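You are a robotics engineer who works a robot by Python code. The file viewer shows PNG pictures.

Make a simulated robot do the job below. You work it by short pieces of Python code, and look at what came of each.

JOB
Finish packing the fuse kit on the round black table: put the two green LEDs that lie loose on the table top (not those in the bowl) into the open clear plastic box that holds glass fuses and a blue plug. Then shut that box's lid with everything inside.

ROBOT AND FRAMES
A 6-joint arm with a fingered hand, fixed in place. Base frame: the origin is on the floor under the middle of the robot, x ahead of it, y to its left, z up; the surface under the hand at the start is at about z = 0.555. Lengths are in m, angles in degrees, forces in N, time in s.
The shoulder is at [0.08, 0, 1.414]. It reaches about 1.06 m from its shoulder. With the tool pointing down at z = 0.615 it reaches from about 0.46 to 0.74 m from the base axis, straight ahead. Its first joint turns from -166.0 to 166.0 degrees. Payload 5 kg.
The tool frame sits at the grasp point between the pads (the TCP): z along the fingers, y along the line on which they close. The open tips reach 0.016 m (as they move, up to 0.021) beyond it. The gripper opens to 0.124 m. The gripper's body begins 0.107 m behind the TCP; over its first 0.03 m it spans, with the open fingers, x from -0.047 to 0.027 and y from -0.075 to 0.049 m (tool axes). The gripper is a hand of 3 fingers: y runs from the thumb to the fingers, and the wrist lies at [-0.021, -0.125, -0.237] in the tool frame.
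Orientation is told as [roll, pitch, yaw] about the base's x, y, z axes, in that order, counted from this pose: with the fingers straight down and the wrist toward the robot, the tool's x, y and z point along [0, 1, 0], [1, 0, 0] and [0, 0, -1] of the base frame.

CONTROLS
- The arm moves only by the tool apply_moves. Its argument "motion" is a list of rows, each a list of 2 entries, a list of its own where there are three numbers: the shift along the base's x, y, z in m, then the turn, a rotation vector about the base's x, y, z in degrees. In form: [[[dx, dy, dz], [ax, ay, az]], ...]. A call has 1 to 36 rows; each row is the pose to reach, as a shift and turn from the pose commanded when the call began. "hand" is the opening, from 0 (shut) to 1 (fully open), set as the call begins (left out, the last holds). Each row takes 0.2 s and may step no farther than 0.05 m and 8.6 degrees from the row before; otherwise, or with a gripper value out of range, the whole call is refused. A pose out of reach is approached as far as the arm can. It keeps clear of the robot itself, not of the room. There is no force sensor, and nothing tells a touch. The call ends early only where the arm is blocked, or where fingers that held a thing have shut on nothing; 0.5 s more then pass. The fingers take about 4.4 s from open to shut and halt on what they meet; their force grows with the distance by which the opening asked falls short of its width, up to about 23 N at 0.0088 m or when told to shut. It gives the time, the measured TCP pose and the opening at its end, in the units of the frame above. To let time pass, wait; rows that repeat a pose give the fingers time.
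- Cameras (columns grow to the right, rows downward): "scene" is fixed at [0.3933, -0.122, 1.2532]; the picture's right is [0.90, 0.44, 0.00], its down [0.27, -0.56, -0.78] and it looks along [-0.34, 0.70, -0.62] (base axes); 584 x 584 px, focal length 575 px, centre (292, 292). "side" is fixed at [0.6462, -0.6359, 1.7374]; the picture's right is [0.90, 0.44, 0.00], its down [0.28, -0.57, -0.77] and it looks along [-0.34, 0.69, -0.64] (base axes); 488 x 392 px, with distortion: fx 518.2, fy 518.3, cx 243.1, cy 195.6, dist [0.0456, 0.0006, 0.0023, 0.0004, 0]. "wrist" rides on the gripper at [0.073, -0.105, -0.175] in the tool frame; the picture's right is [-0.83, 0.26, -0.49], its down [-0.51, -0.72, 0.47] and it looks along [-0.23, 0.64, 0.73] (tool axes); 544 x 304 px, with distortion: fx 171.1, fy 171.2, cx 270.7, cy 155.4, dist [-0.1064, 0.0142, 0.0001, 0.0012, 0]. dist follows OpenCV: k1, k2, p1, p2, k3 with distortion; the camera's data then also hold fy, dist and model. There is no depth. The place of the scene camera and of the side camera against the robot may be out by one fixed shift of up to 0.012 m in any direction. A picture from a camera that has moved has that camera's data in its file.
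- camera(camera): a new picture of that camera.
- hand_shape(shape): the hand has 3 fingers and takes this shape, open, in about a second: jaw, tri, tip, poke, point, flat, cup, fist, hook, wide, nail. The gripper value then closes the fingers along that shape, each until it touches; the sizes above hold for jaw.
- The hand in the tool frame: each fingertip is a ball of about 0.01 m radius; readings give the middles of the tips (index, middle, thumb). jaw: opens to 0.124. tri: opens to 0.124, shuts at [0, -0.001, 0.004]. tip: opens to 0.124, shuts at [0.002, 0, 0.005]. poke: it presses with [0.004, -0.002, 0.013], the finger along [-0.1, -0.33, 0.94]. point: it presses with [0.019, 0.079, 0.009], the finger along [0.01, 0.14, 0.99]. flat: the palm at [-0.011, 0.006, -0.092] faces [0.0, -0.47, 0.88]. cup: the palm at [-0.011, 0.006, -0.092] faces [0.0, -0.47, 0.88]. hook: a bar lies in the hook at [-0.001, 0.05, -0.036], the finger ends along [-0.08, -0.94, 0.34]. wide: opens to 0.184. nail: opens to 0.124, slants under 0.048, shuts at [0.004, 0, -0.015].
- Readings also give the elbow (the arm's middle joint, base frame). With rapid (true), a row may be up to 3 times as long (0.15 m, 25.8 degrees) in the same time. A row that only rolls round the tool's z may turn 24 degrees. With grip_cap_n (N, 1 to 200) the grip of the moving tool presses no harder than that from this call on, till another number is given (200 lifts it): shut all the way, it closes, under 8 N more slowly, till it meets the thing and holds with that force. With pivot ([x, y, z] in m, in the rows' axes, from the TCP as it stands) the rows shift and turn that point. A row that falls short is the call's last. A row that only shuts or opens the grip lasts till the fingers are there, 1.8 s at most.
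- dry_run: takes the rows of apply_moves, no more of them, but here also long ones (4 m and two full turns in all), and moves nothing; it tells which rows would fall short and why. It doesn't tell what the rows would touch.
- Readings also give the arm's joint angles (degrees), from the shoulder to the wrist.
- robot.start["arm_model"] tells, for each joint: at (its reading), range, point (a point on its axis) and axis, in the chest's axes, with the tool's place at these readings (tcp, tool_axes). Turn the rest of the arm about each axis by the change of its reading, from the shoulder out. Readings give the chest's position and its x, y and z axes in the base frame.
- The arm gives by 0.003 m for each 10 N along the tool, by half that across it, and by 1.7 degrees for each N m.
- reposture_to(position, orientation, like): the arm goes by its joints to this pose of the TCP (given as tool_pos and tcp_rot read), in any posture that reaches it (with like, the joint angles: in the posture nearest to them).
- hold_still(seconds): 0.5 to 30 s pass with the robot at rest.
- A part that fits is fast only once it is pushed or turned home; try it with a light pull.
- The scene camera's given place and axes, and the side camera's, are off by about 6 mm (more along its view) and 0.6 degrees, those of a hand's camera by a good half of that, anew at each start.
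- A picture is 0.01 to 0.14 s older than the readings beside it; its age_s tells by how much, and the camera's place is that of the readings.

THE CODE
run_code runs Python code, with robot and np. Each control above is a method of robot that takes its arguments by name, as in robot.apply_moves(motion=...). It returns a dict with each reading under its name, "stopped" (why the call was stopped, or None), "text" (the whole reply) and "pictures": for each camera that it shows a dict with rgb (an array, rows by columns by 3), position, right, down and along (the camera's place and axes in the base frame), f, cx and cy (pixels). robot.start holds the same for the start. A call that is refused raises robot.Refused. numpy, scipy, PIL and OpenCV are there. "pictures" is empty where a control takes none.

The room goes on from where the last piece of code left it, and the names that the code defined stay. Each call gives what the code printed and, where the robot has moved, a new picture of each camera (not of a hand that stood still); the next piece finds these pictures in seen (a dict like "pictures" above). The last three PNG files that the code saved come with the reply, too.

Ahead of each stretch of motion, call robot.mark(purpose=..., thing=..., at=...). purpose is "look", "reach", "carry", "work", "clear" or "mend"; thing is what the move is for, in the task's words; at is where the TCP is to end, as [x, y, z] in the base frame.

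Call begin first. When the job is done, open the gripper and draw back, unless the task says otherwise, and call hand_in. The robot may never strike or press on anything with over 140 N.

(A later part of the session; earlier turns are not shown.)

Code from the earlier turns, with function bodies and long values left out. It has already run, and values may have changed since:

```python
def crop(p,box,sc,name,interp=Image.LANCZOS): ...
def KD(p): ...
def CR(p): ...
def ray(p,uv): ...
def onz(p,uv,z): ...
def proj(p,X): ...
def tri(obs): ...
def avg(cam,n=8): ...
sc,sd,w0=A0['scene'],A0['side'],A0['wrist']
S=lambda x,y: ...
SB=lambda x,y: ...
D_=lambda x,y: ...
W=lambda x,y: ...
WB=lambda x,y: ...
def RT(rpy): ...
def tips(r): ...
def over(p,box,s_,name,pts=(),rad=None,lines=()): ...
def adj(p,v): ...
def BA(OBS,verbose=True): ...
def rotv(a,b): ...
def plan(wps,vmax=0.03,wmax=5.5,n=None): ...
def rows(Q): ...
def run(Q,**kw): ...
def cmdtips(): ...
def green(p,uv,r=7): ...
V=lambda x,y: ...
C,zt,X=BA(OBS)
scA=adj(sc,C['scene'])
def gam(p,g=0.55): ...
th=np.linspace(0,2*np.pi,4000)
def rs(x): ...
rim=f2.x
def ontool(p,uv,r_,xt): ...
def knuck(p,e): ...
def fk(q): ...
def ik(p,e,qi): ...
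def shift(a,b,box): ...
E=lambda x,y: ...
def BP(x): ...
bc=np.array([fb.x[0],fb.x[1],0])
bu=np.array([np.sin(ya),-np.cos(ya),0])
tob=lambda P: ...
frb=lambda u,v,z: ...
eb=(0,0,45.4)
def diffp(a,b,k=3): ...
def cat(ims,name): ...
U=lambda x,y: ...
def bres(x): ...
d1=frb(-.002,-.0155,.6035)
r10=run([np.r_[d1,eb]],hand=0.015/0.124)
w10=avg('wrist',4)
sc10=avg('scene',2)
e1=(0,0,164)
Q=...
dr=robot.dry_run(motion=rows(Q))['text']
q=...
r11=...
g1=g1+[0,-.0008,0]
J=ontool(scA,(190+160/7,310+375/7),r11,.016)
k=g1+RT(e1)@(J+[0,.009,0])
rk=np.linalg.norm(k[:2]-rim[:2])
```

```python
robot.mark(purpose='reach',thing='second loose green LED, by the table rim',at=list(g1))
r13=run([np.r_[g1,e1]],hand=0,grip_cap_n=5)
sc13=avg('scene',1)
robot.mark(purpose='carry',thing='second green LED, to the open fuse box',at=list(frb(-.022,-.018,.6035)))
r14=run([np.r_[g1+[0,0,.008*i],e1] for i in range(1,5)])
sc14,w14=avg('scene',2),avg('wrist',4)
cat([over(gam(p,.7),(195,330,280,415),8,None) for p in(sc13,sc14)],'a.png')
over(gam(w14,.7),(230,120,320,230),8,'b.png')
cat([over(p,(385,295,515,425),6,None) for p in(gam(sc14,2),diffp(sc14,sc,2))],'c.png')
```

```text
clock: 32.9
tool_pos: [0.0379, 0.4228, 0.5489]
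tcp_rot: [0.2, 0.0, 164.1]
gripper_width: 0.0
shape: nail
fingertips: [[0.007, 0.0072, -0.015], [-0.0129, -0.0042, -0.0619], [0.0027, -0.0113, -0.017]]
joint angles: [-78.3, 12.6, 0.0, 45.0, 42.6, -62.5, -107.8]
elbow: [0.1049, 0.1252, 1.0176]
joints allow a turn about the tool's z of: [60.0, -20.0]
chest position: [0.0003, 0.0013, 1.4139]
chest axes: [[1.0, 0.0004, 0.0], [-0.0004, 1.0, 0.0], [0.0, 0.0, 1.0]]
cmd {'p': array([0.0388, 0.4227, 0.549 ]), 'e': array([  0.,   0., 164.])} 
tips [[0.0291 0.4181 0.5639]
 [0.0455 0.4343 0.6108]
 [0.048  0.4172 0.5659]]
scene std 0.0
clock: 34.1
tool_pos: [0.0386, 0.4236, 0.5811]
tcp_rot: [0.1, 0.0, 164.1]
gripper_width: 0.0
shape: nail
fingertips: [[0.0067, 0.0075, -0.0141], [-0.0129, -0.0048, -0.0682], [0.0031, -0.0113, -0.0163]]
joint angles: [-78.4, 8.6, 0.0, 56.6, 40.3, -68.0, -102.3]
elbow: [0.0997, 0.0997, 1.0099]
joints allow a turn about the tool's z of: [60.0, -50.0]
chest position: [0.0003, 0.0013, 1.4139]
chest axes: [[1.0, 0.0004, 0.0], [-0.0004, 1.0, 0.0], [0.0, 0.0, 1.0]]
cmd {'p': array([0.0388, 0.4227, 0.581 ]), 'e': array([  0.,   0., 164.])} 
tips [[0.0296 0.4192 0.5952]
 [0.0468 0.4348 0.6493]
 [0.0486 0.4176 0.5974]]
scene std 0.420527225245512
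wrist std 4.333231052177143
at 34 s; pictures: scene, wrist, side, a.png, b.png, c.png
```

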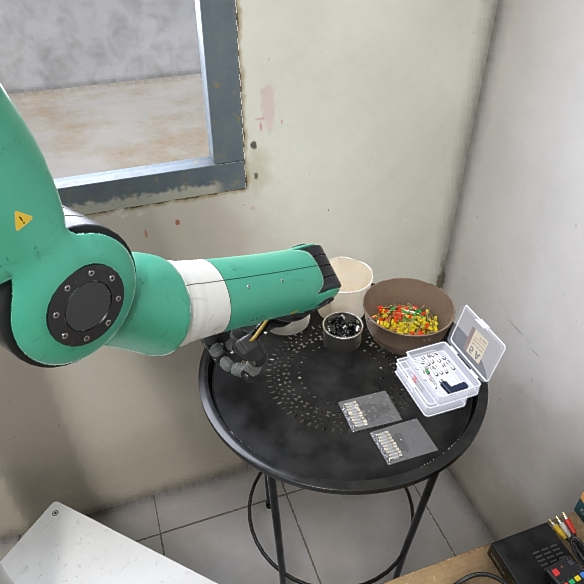

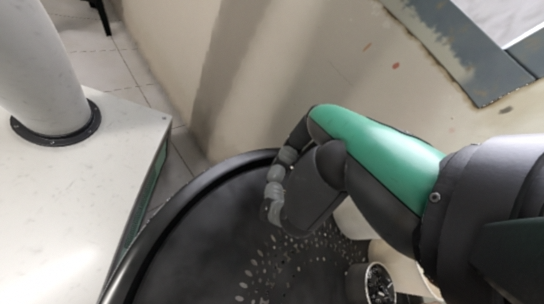

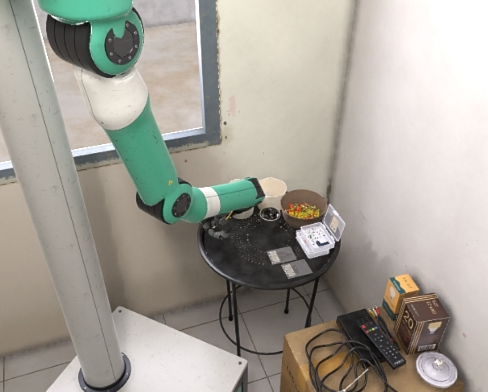

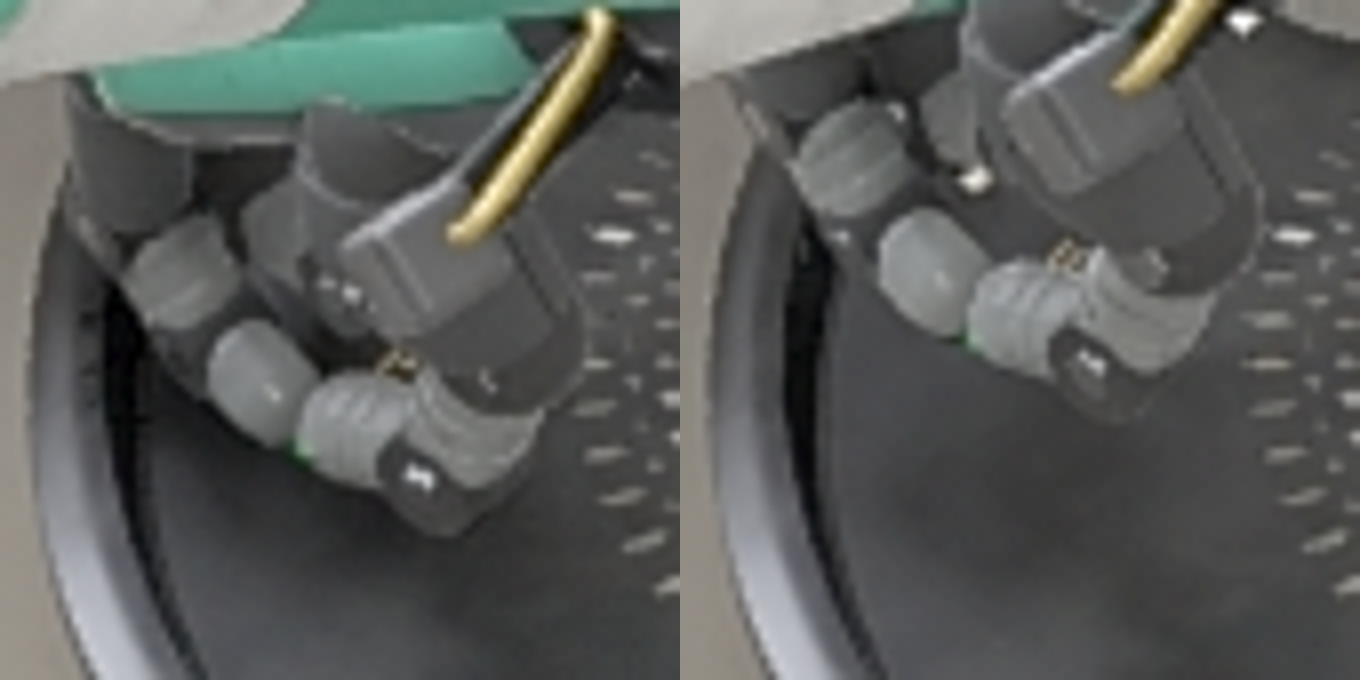

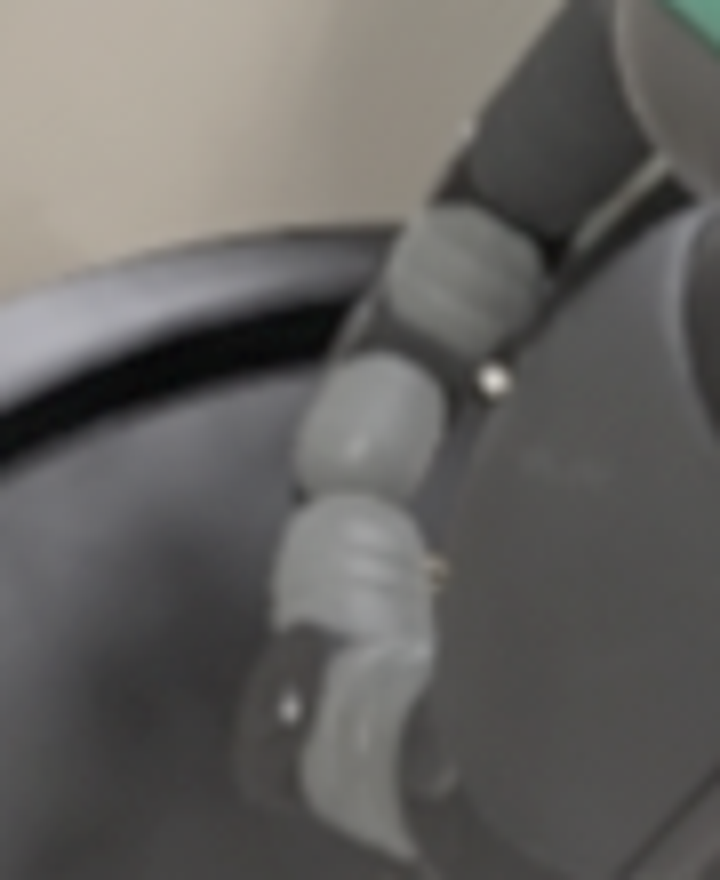

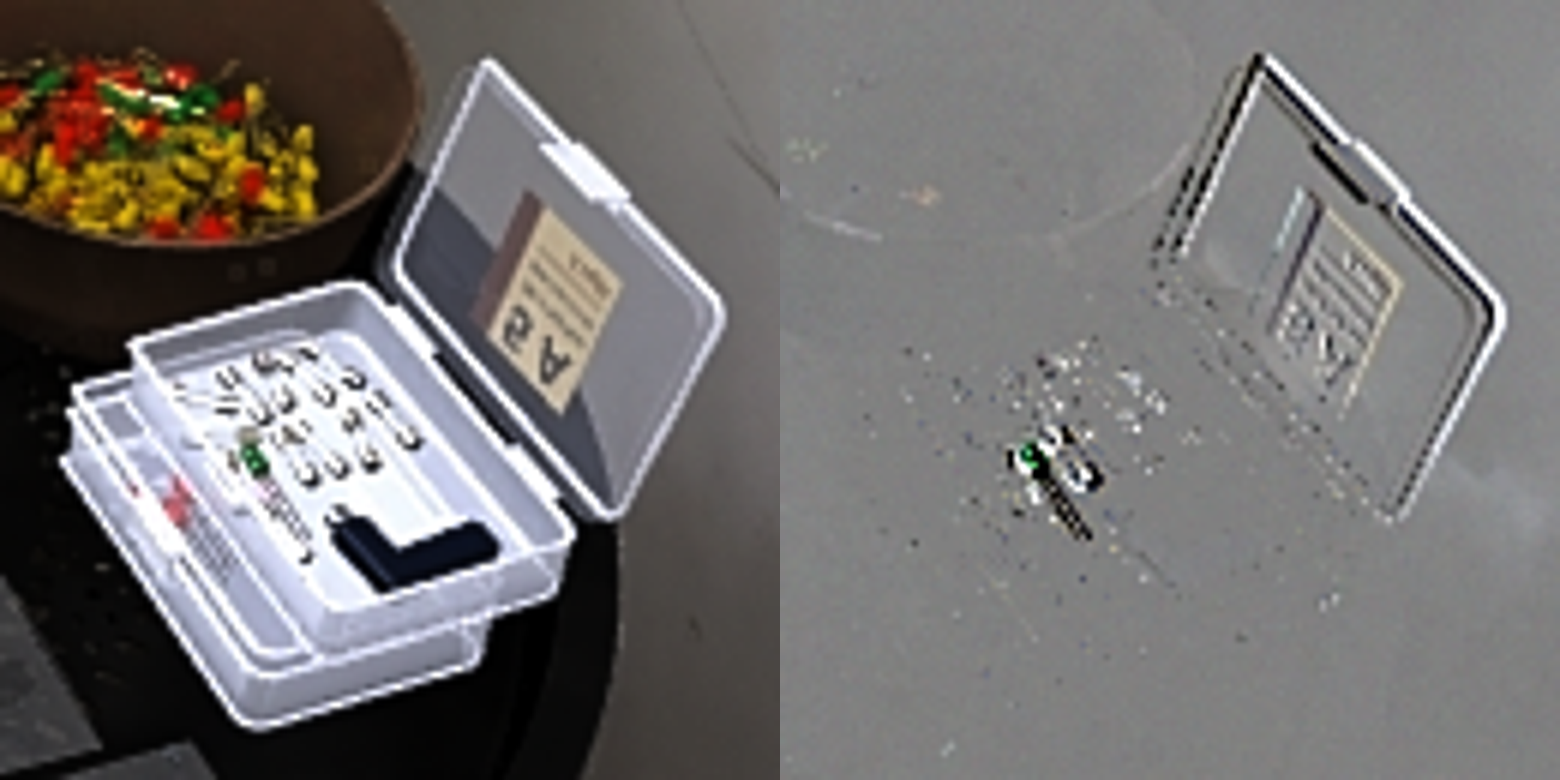

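```python
d2=frb(-.014,-.0175,.6035)
Q=plan([((0.06,0.425,0.608),(0,0,155)),((0.17,0.45,0.635),(0,0,108)),(frb(-.013,-.05,.626),(0,0,52)),(frb(-.014,-.021,.613),(0,0,45.6)),(d2,eb)],n=30)
dr=robot.dry_run(motion=rows(Q))['text'];print(dr,np.abs(np.diff(Q[:,5])).max())
if dr.startswith('every'):
    robot.mark(purpose='carry',thing='second green LED, into the open fuse box',at=list(d2))
    r15=run(Q)
    w15=avg('wrist',4);sc15=avg('scene',2)
    over(w15,(215,100,335,230),7,'b.png');cat([over(p,(385,295,515,425),6,None) for p in(sc15,diffp(sc15,sc14,2))],'a.png')
```

```text
every row is in reach
fingertips at the last pose, as now bent (base frame): [[0.315, 0.563, 0.617], [0.32, 0.541, 0.671], [0.303, 0.547, 0.619]] 6.00389890572805
clock: 40.5
tool_pos: [0.3143, 0.5528, 0.6022]
tcp_rot: [0.2, 0.1, 45.8]
gripper_width: 0.0
shape: nail
fingertips: [[0.0067, 0.0077, -0.0136], [-0.014, -0.0035, -0.0689], [0.0031, -0.0113, -0.0163]]
joint angles: [-70.0, 16.7, 0.0, 49.0, -25.9, -34.0, 41.9]
elbow: [0.1322, 0.147, 1.0284]
joints allow a turn about the tool's z of: [40.0, -10.0]
chest position: [0.0003, 0.0014, 1.4139]
chest axes: [[1.0, 0.0004, 0.0], [-0.0004, 1.0, -0.0001], [0.0, 0.0001, 1.0]]
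cmd {'p': array([0.3133, 0.5526, 0.6035]), 'e': array([ 0. ,  0. , 45.4])} 
tips [[0.3149 0.563  0.6158]
 [0.3222 0.5404 0.6711]
 [0.3043 0.5468 0.6185]]
wrist std 6.6950387413218655
scene std 0.42097583192593985
at 40 s; pictures: scene, wrist, side, b.png, a.png
```

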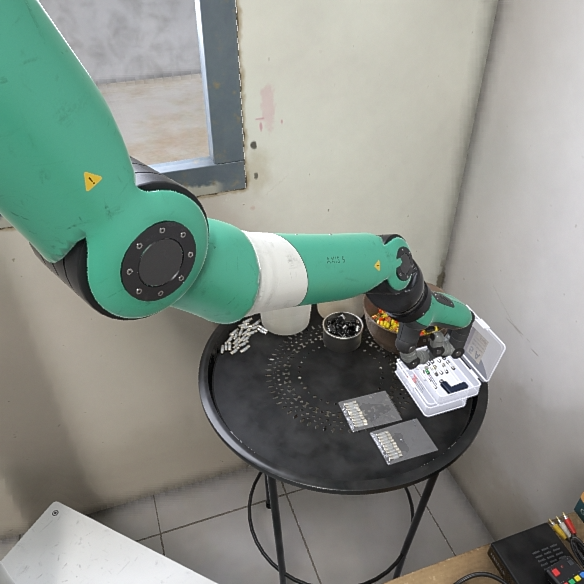

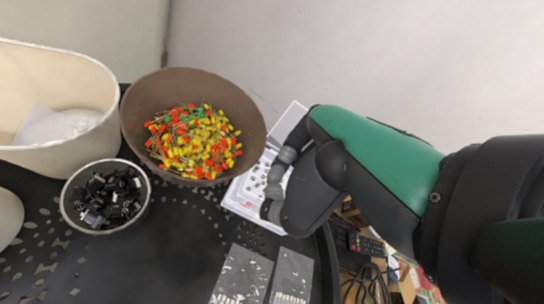

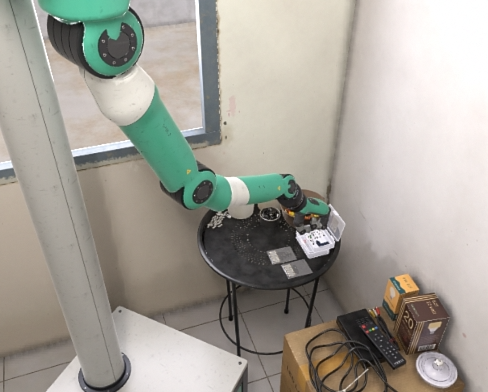

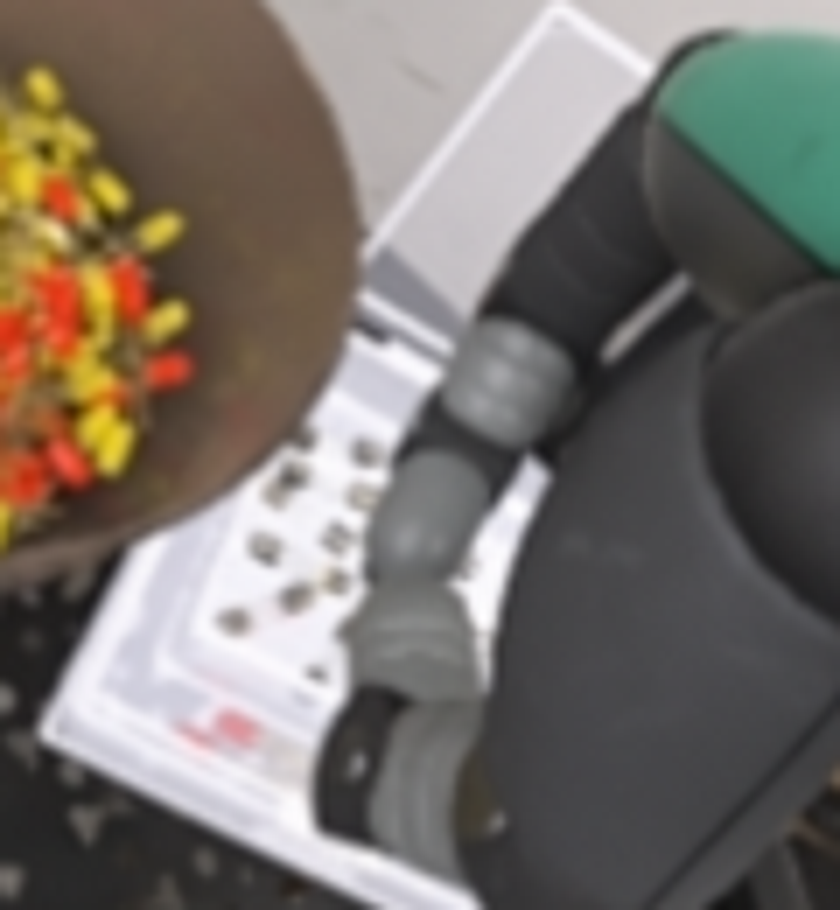

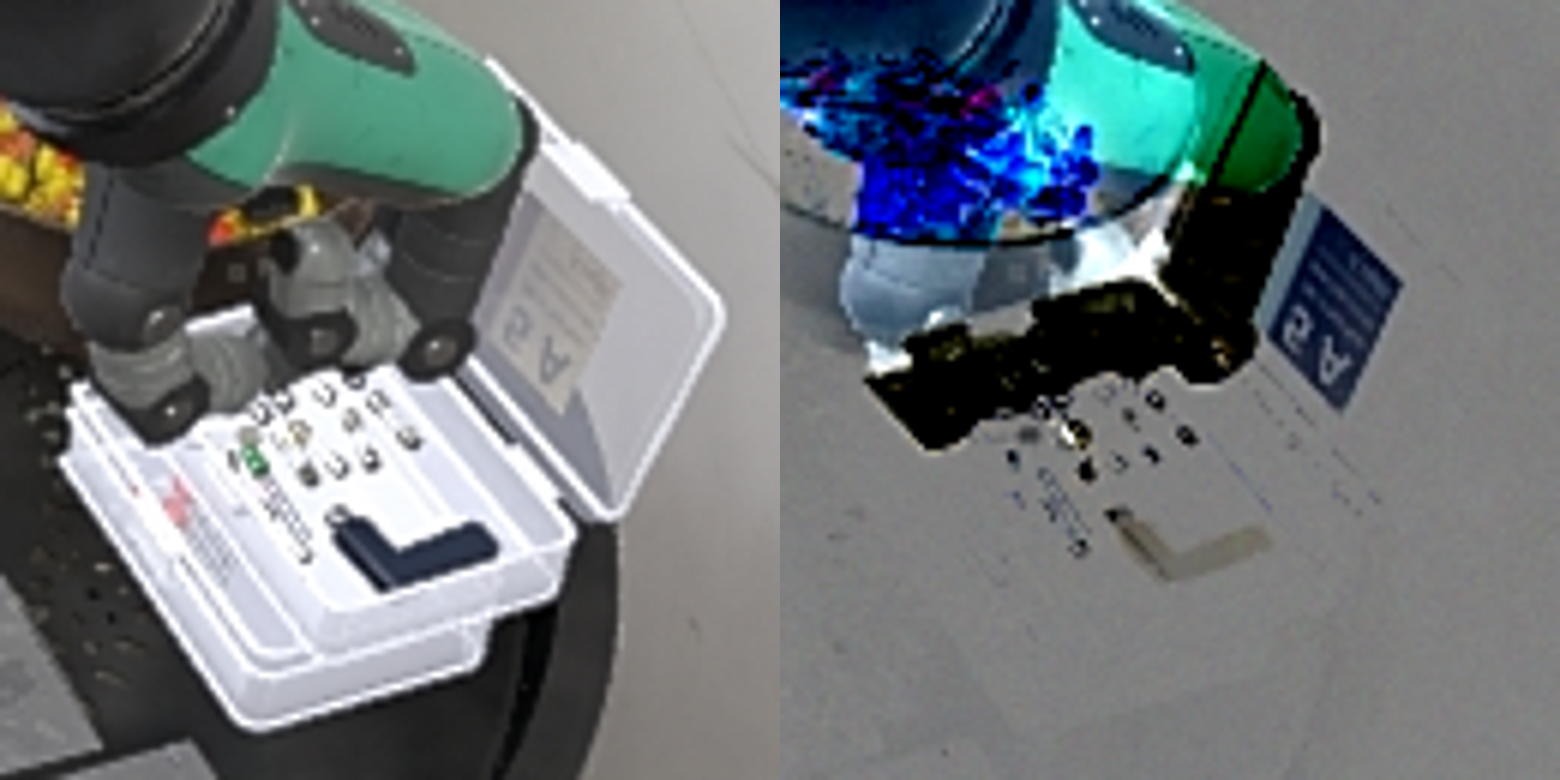

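```python
robot.mark(purpose='clear',thing='second green LED, let go in the fuse box',at=list(d2))
r16=run([np.r_[d2,eb]],hand=0.0145/0.124)
w16=avg('wrist',4);sc16=avg('scene',2)
over(w16,(215,100,335,230),7,'b.png');cat([over(p,(385,295,515,425),6,None) for p in(sc16,diffp(sc16,sc14,2))],'a.png')
```

```text
clock: 41.7
tool_pos: [0.3128, 0.5535, 0.604]
tcp_rot: [0.2, 0.0, 45.8]
gripper_width: 0.0134
shape: nail
fingertips: [[0.006, 0.016, -0.0146], [-0.0129, -0.0037, -0.058], [0.0035, -0.0176, -0.0154]]
joint angles: [-70.1, 16.6, 0.0, 49.3, -25.9, -34.1, 41.9]
elbow: [0.133, 0.1491, 1.0285]
joints allow a turn about the tool's z of: [40.0, -10.0]
chest position: [0.0003, 0.0014, 1.4139]
chest axes: [[1.0, 0.0004, 0.0], [-0.0004, 1.0, -0.0001], [0.0, 0.0001, 1.0]]
cmd {'p': array([0.3133, 0.5526, 0.6035]), 'e': array([ 0. ,  0. , 45.4])} 
tips [[0.3197 0.5691 0.6186]
 [0.3196 0.5417 0.662 ]
 [0.2981 0.5433 0.6194]]
wrist std 2.590997483740058
scene std 0.4212020899793582
at 42 s; pictures: scene, wrist, side, b.png, a.png
```

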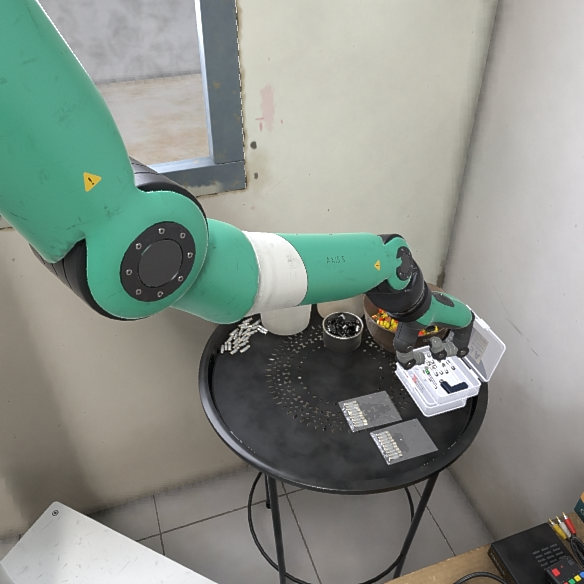

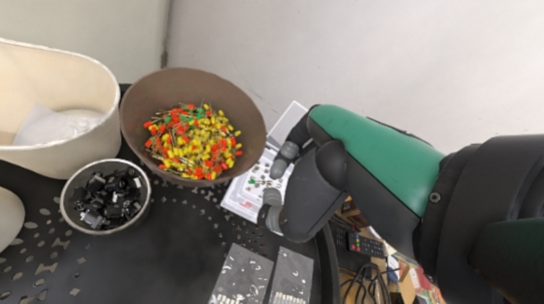

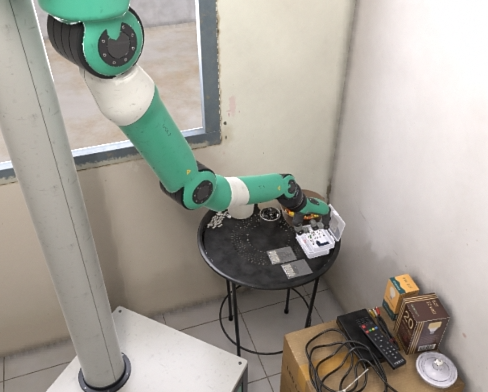

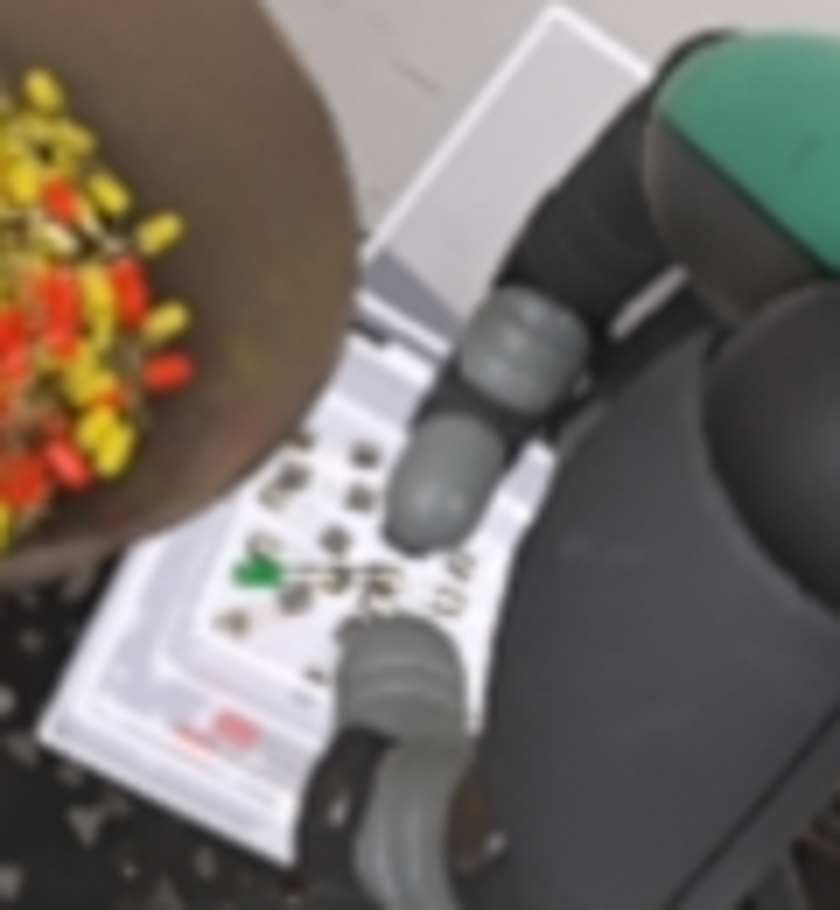

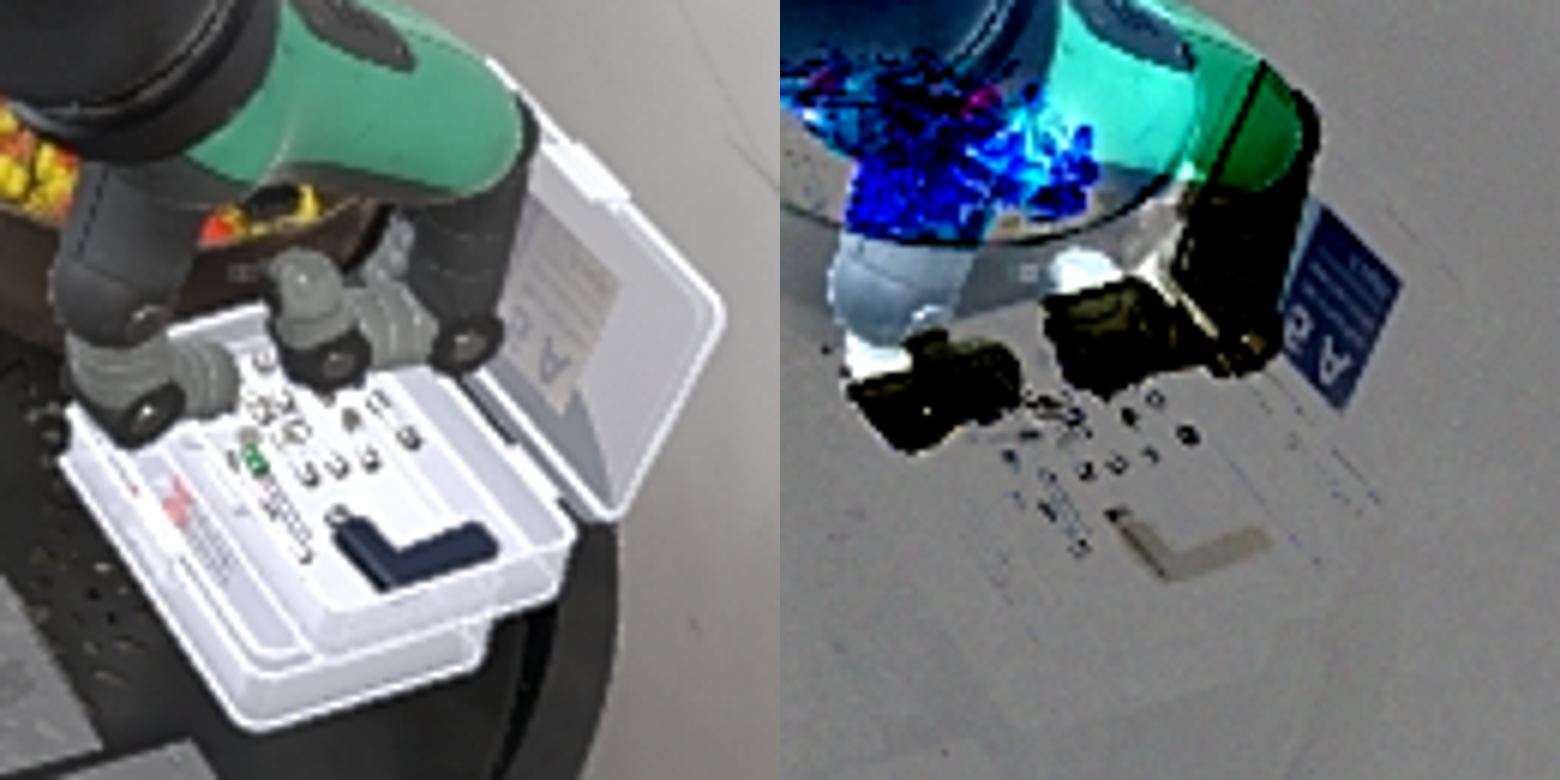

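```python
up=frb(-.004,-.018,.678)
robot.mark(purpose='clear',thing='fuse box, hand out and up toward the lid',at=list(up))
r17=run(plan([(frb(-.012,-.022,.630),eb),(up,eb)],n=7))
w17=avg('wrist',5);sc17=avg('scene',3);sd17=avg('side',3)
over(gam(w17,1.6),(200,130,300,250),8,'b.png');cat([over(p,(385,295,515,425),6,None) for p in(gam(sc17,1.6),diffp(sc17,sc,2))],'a.png')
```

```text
clock: 43.6
tool_pos: [0.3186, 0.5449, 0.6774]
tcp_rot: [0.2, 0.0, 45.8]
gripper_width: 0.0136
shape: nail
fingertips: [[0.006, 0.016, -0.0146], [-0.013, -0.0058, -0.057], [0.0035, -0.0176, -0.0154]]
joint angles: [-69.0, 10.5, 0.0, 70.5, -18.5, -47.7, 31.8]
elbow: [0.1193, 0.1071, 1.0133]
joints allow a turn about the tool's z of: [80.0, -100.0]
chest position: [0.0003, 0.0014, 1.4139]
chest axes: [[1.0, 0.0004, 0.0], [-0.0004, 1.0, -0.0001], [0.0, 0.0001, 1.0]]
cmd {'p': array([0.32  , 0.5452, 0.678 ]), 'e': array([ 0. ,  0. , 45.4])} 
tips [[0.3255 0.5605 0.692 ]
 [0.324  0.5315 0.7344]
 [0.3039 0.5347 0.6928]]
wrist std 3.0414190873559686
scene std 0.5626983437869428
side std 0.5514118508413778
at 44 s; pictures: scene, wrist, side, b.png, a.png
```

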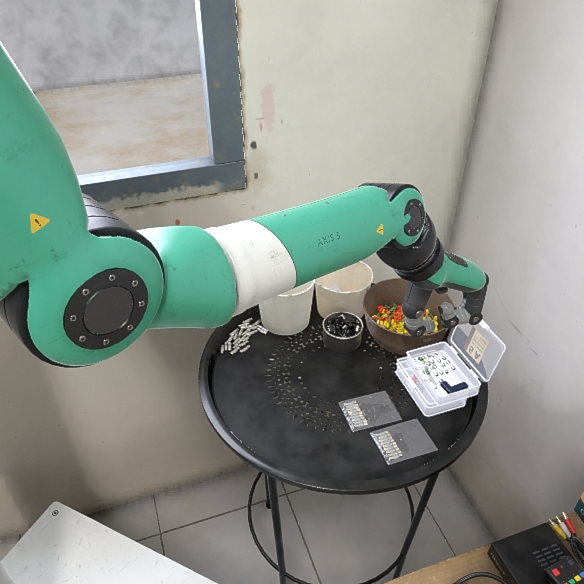

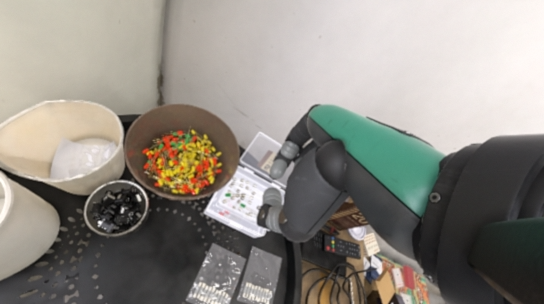

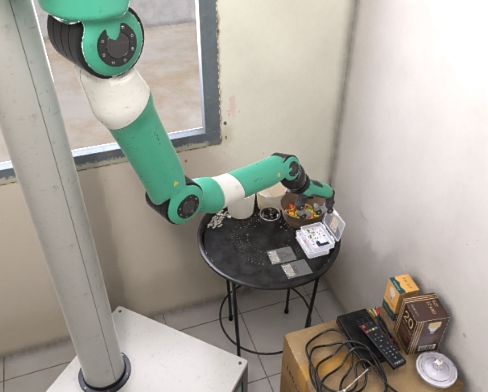

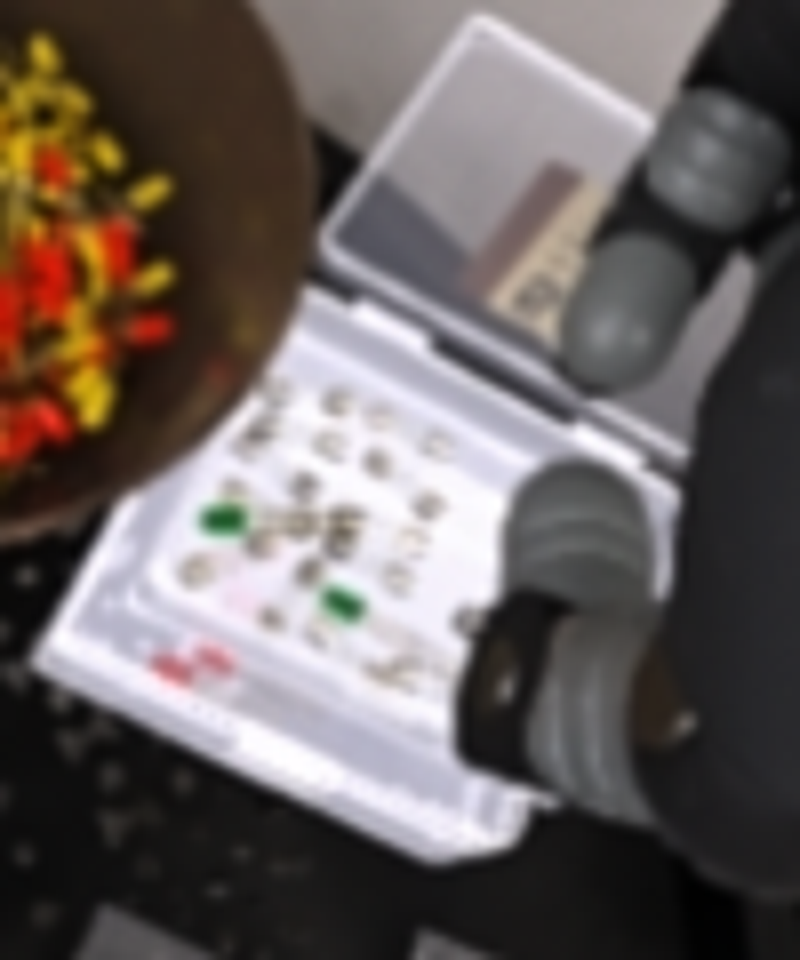

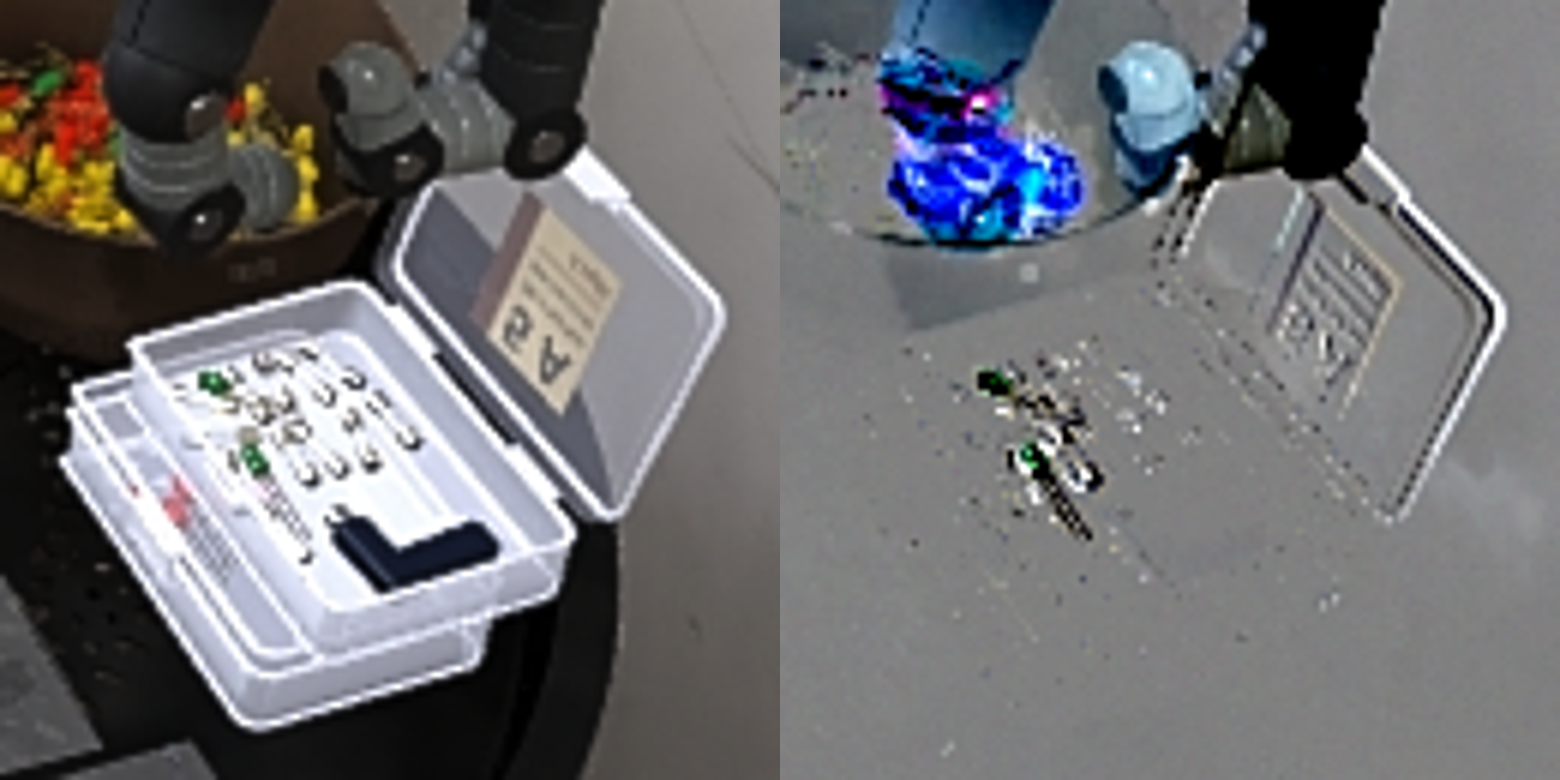

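```python
G=lambda x,y:np.array([385+x/6,295+y/6]);H=lambda x,y:np.array([200+x/8,130+y/8]);w17A=adj(w17,C['wrist']);w16A=adj(w16,C['wrist'])
for n,a,b in[('ledA',G(213,383),H(224,520)),('ledB',G(254,460),H(344,603)),('legsA',G(298,422),H(352,514)),('legsB',G(306,540),H(445,672)),('hinge1',G(415,335),H(392,326)),('hinge2',G(538,472),H(608,447)),('tL',G(487,58),H(476,12)),('hL',G(393,270),H(322,243))]:
    P,e=tri([(scA,a),(w17A,b)]);print(n,tob(P),e)
def onu(p,uv,u):
    o,d=ray(p,uv);return tob(o+d*(u-(o-bc)@bu)/(d@bu))
print('tR',onu(scA,G(728,312),.0516),'lid back top L',onu(scA,G(466,70),-.05),'latch',onu(scA,G(590,205),.0094))
```

```text
ledA [-0.038  -0.0159  0.5937] [array([ 0.4, -0.2]), array([-0.3,  0.4])]
ledB [-0.0089 -0.02    0.5941] [array([ 0.6, -0.2]), array([-0.4,  0.5])]
legsA [-0.0152 -0.0035  0.5968] [array([ 0.6, -0.3]), array([-0.4,  0.5])]
legsB [ 0.0178 -0.0209  0.5906] [array([-0.1,  0. ]), array([ 0.1, -0.1])]
hinge1 [-0.0253  0.0357  0.6064] [array([ 0.2, -0.2]), array([-0.1,  0.2])]
hinge2 [0.0306 0.0358 0.6084] [array([-0.1,  0.1]), array([ 0.1, -0.1])]
tL [-0.049   0.0577  0.678 ] [array([ 0.2, -0.2]), array([-0.1,  0.2])]
hL [-0.0473  0.0426  0.6091] [array([ 0.6, -0.4]), array([-0.3,  0.5])]
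tR [0.0516 0.0598 0.676 ] lid back top L [-0.05    0.0525  0.6742] latch [0.0094 0.0492 0.6779]
at 44 s; pictures: none, as the robot has not moved
```

```python
bh=frb(.006,.049,.660)
Q=plan([(frb(.001,.015,.686),eb),(frb(.006,.046,.680),eb),(bh,eb)],n=11)
dr=robot.dry_run(motion=rows(Q))['text'];print(dr)
if dr.startswith('every'):
    robot.mark(purpose='reach',thing="fuse box's lid",at=list(bh))
    r18=run(Q,hand=0.038/0.124);t18=tips(r18);print(tob(t18))
    w18=avg('wrist',4);sc18=avg('scene',2)
    over(adj(w18,C['wrist']),(210,130,320,260),7,'b.png',t18);over(adj(sc18,C['scene']),(385,265,535,425),6,'a.png',t18,0.009)
```

```text
every row is in reach
fingertips at the last pose, as now bent (base frame): [[0.382, 0.602, 0.674], [0.38, 0.573, 0.717], [0.36, 0.575, 0.676]]
clock: 46.2
tool_pos: [0.3748, 0.5871, 0.6598]
tcp_rot: [0.2, 0.0, 45.8]
gripper_width: 0.037
shape: nail
fingertips: [[0.0032, 0.0288, -0.0146], [-0.013, -0.0058, -0.057], [0.0032, -0.0301, -0.0162]]
joint angles: [-65.1, 21.8, 0.0, 51.0, -18.3, -38.9, 30.2]
elbow: [0.1619, 0.1757, 1.0421]
joints allow a turn about the tool's z of: [40.0, -60.0]
chest position: [0.0003, 0.0014, 1.4139]
chest axes: [[1.0, 0.0004, 0.0], [-0.0004, 1.0, 0.0], [0.0, 0.0, 1.0]]
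cmd {'p': array([0.3742, 0.5859, 0.66  ]), 'e': array([ 0. ,  0. , 45.4])} 
tips [[0.3926 0.6099 0.6744]
 [0.3802 0.5737 0.7168]
 [0.3516 0.5677 0.676 ]]
[[0.0022 0.0791 0.6744]
 [0.0188 0.0446 0.7168]
 [0.0026 0.0202 0.676 ]]
wrist std 5.338389517081606
scene std 0.42029363701757677
at 46 s; pictures: scene, wrist, side, b.png, a.png
```

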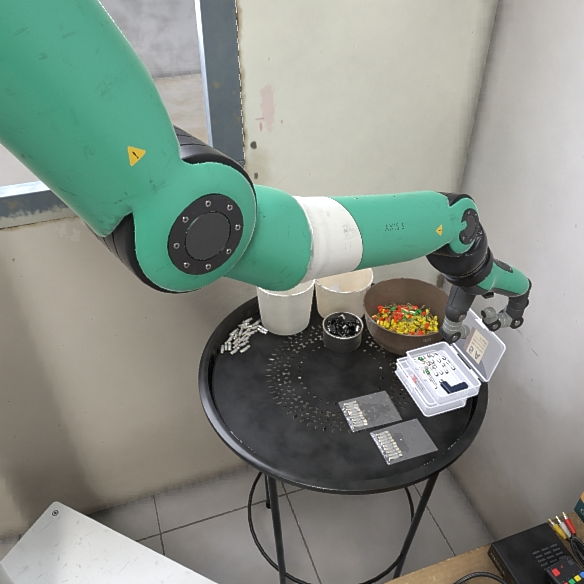

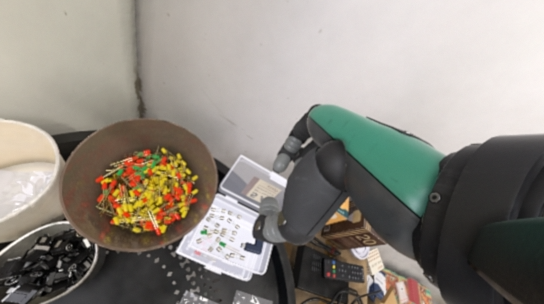

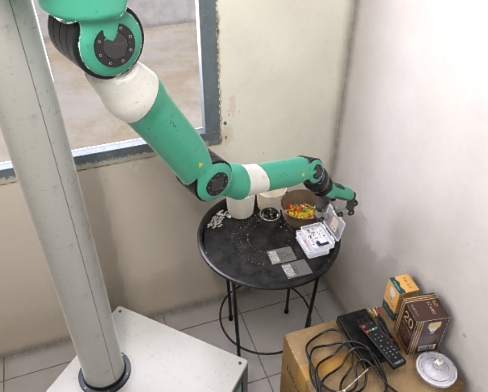

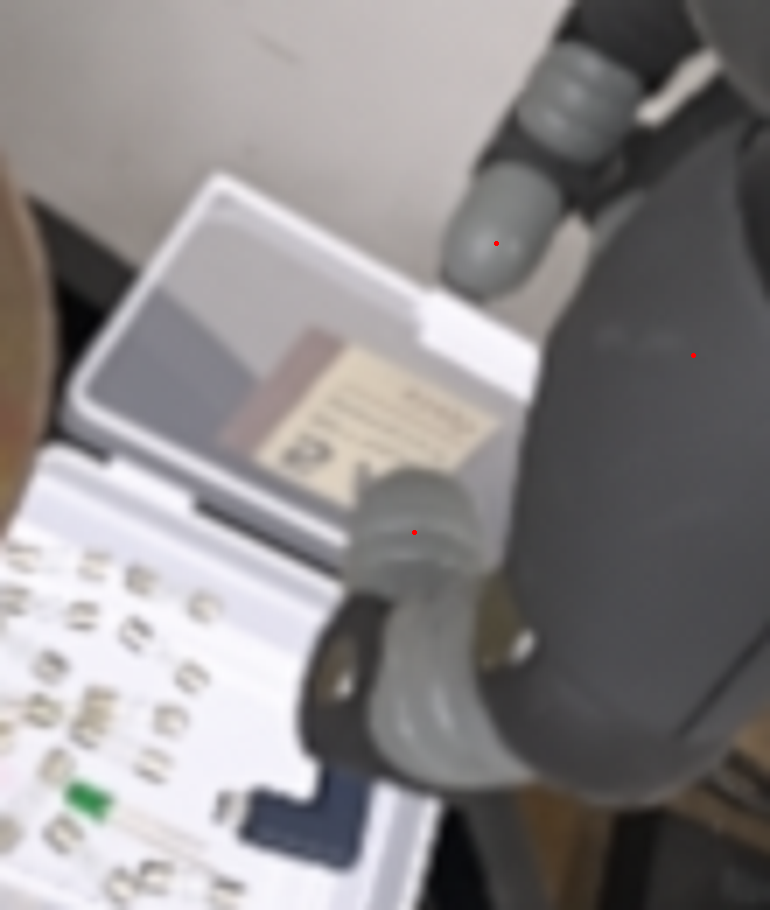

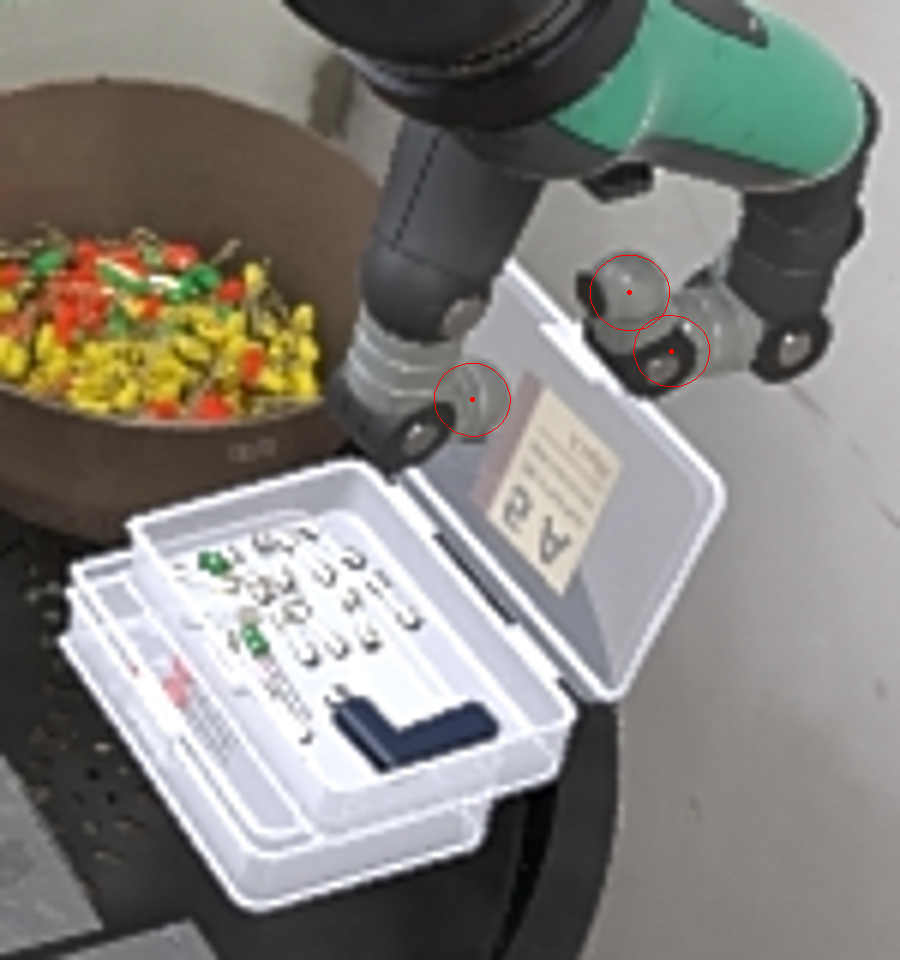

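```python
vh,zh=.0375,.607
def arc(al,rho,n=.0145):
    a=np.radians(al);return frb(.005,vh-rho*np.cos(a)+n*np.sin(a)-.029,zh+rho*np.sin(a)+n*np.cos(a)-.0143)
als=np.linspace(108,12,13)
Q=plan([(arc(a,.064+.004*a/108),eb) for a in als],n=20)
dr=robot.dry_run(motion=rows(Q))['text'];print(dr);print(tob(Q[:,:3]))
if dr.startswith('every'):
    robot.mark(purpose='work',thing="fuse box's lid, swing it shut",at=list(Q[-1,:3]))
    r19=run(Q);t19=tips(r19);print(tob(t19))
    w19=avg('wrist',4);sc19=avg('scene',2)
    over(gam(w19,1.6),(215,110,325,230),7,'b.png');cat([over(p,(385,295,515,425),6,None) for p in(gam(sc19,1.6),diffp(sc19,sc,2))],'a.png')
```

```text
every row is in reach
fingertips at the last pose, as now bent (base frame): [[0.32, 0.539, 0.634], [0.309, 0.502, 0.677], [0.28, 0.496, 0.636]]
[[ 0.0059  0.0486  0.6588]
 [ 0.0055  0.0472  0.656 ]
 [ 0.0051  0.0446  0.6532]
 [ 0.0049  0.0404  0.6538]
 [ 0.005   0.0343  0.6569]
 [ 0.005   0.0273  0.6591]
 [ 0.005   0.0194  0.6607]
 [ 0.005   0.0109  0.661 ]
 [ 0.005   0.002   0.6607]
 [ 0.005  -0.007   0.6589]
 [ 0.005  -0.0156  0.6559]
 [ 0.005  -0.0236  0.652 ]
 [ 0.005  -0.0307  0.6472]
 [ 0.005  -0.0368  0.6419]
 [ 0.005  -0.0417  0.6365]
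 [ 0.005  -0.0455  0.6314]
 [ 0.005  -0.0483  0.6269]
 [ 0.005  -0.0501  0.6234]
 [ 0.005  -0.0512  0.6211]
 [ 0.005  -0.0515  0.6203]]
clock: 50.4
tool_pos: [0.3029, 0.5144, 0.6186]
tcp_rot: [0.2, 0.0, 45.8]
gripper_width: 0.0371
shape: nail
fingertips: [[0.0032, 0.0288, -0.0146], [-0.013, -0.0058, -0.057], [0.0032, -0.0301, -0.0162]]
joint angles: [-69.7, 8.4, 0.0, 63.5, -22.3, -39.5, 37.2]
elbow: [0.1171, 0.0966, 1.0087]
joints allow a turn about the tool's z of: [70.0, -90.0]
chest position: [0.0003, 0.0014, 1.4139]
chest axes: [[1.0, 0.0004, 0.0], [-0.0004, 1.0, -0.0001], [0.0, 0.0001, 1.0]]
cmd {'p': array([0.3029, 0.515 , 0.6203]), 'e': array([ 0. ,  0. , 45.4])} 
tips [[0.3207 0.5372 0.6332]
 [0.3083 0.501  0.6756]
 [0.2797 0.495  0.6348]]
[[ 0.0021 -0.0232  0.6332]
 [ 0.0187 -0.0577  0.6756]
 [ 0.0026 -0.0821  0.6348]]
wrist std 6.09468569990201
scene std 0.4210276318258585
at 50 s; pictures: scene, wrist, side, b.png, a.png
```

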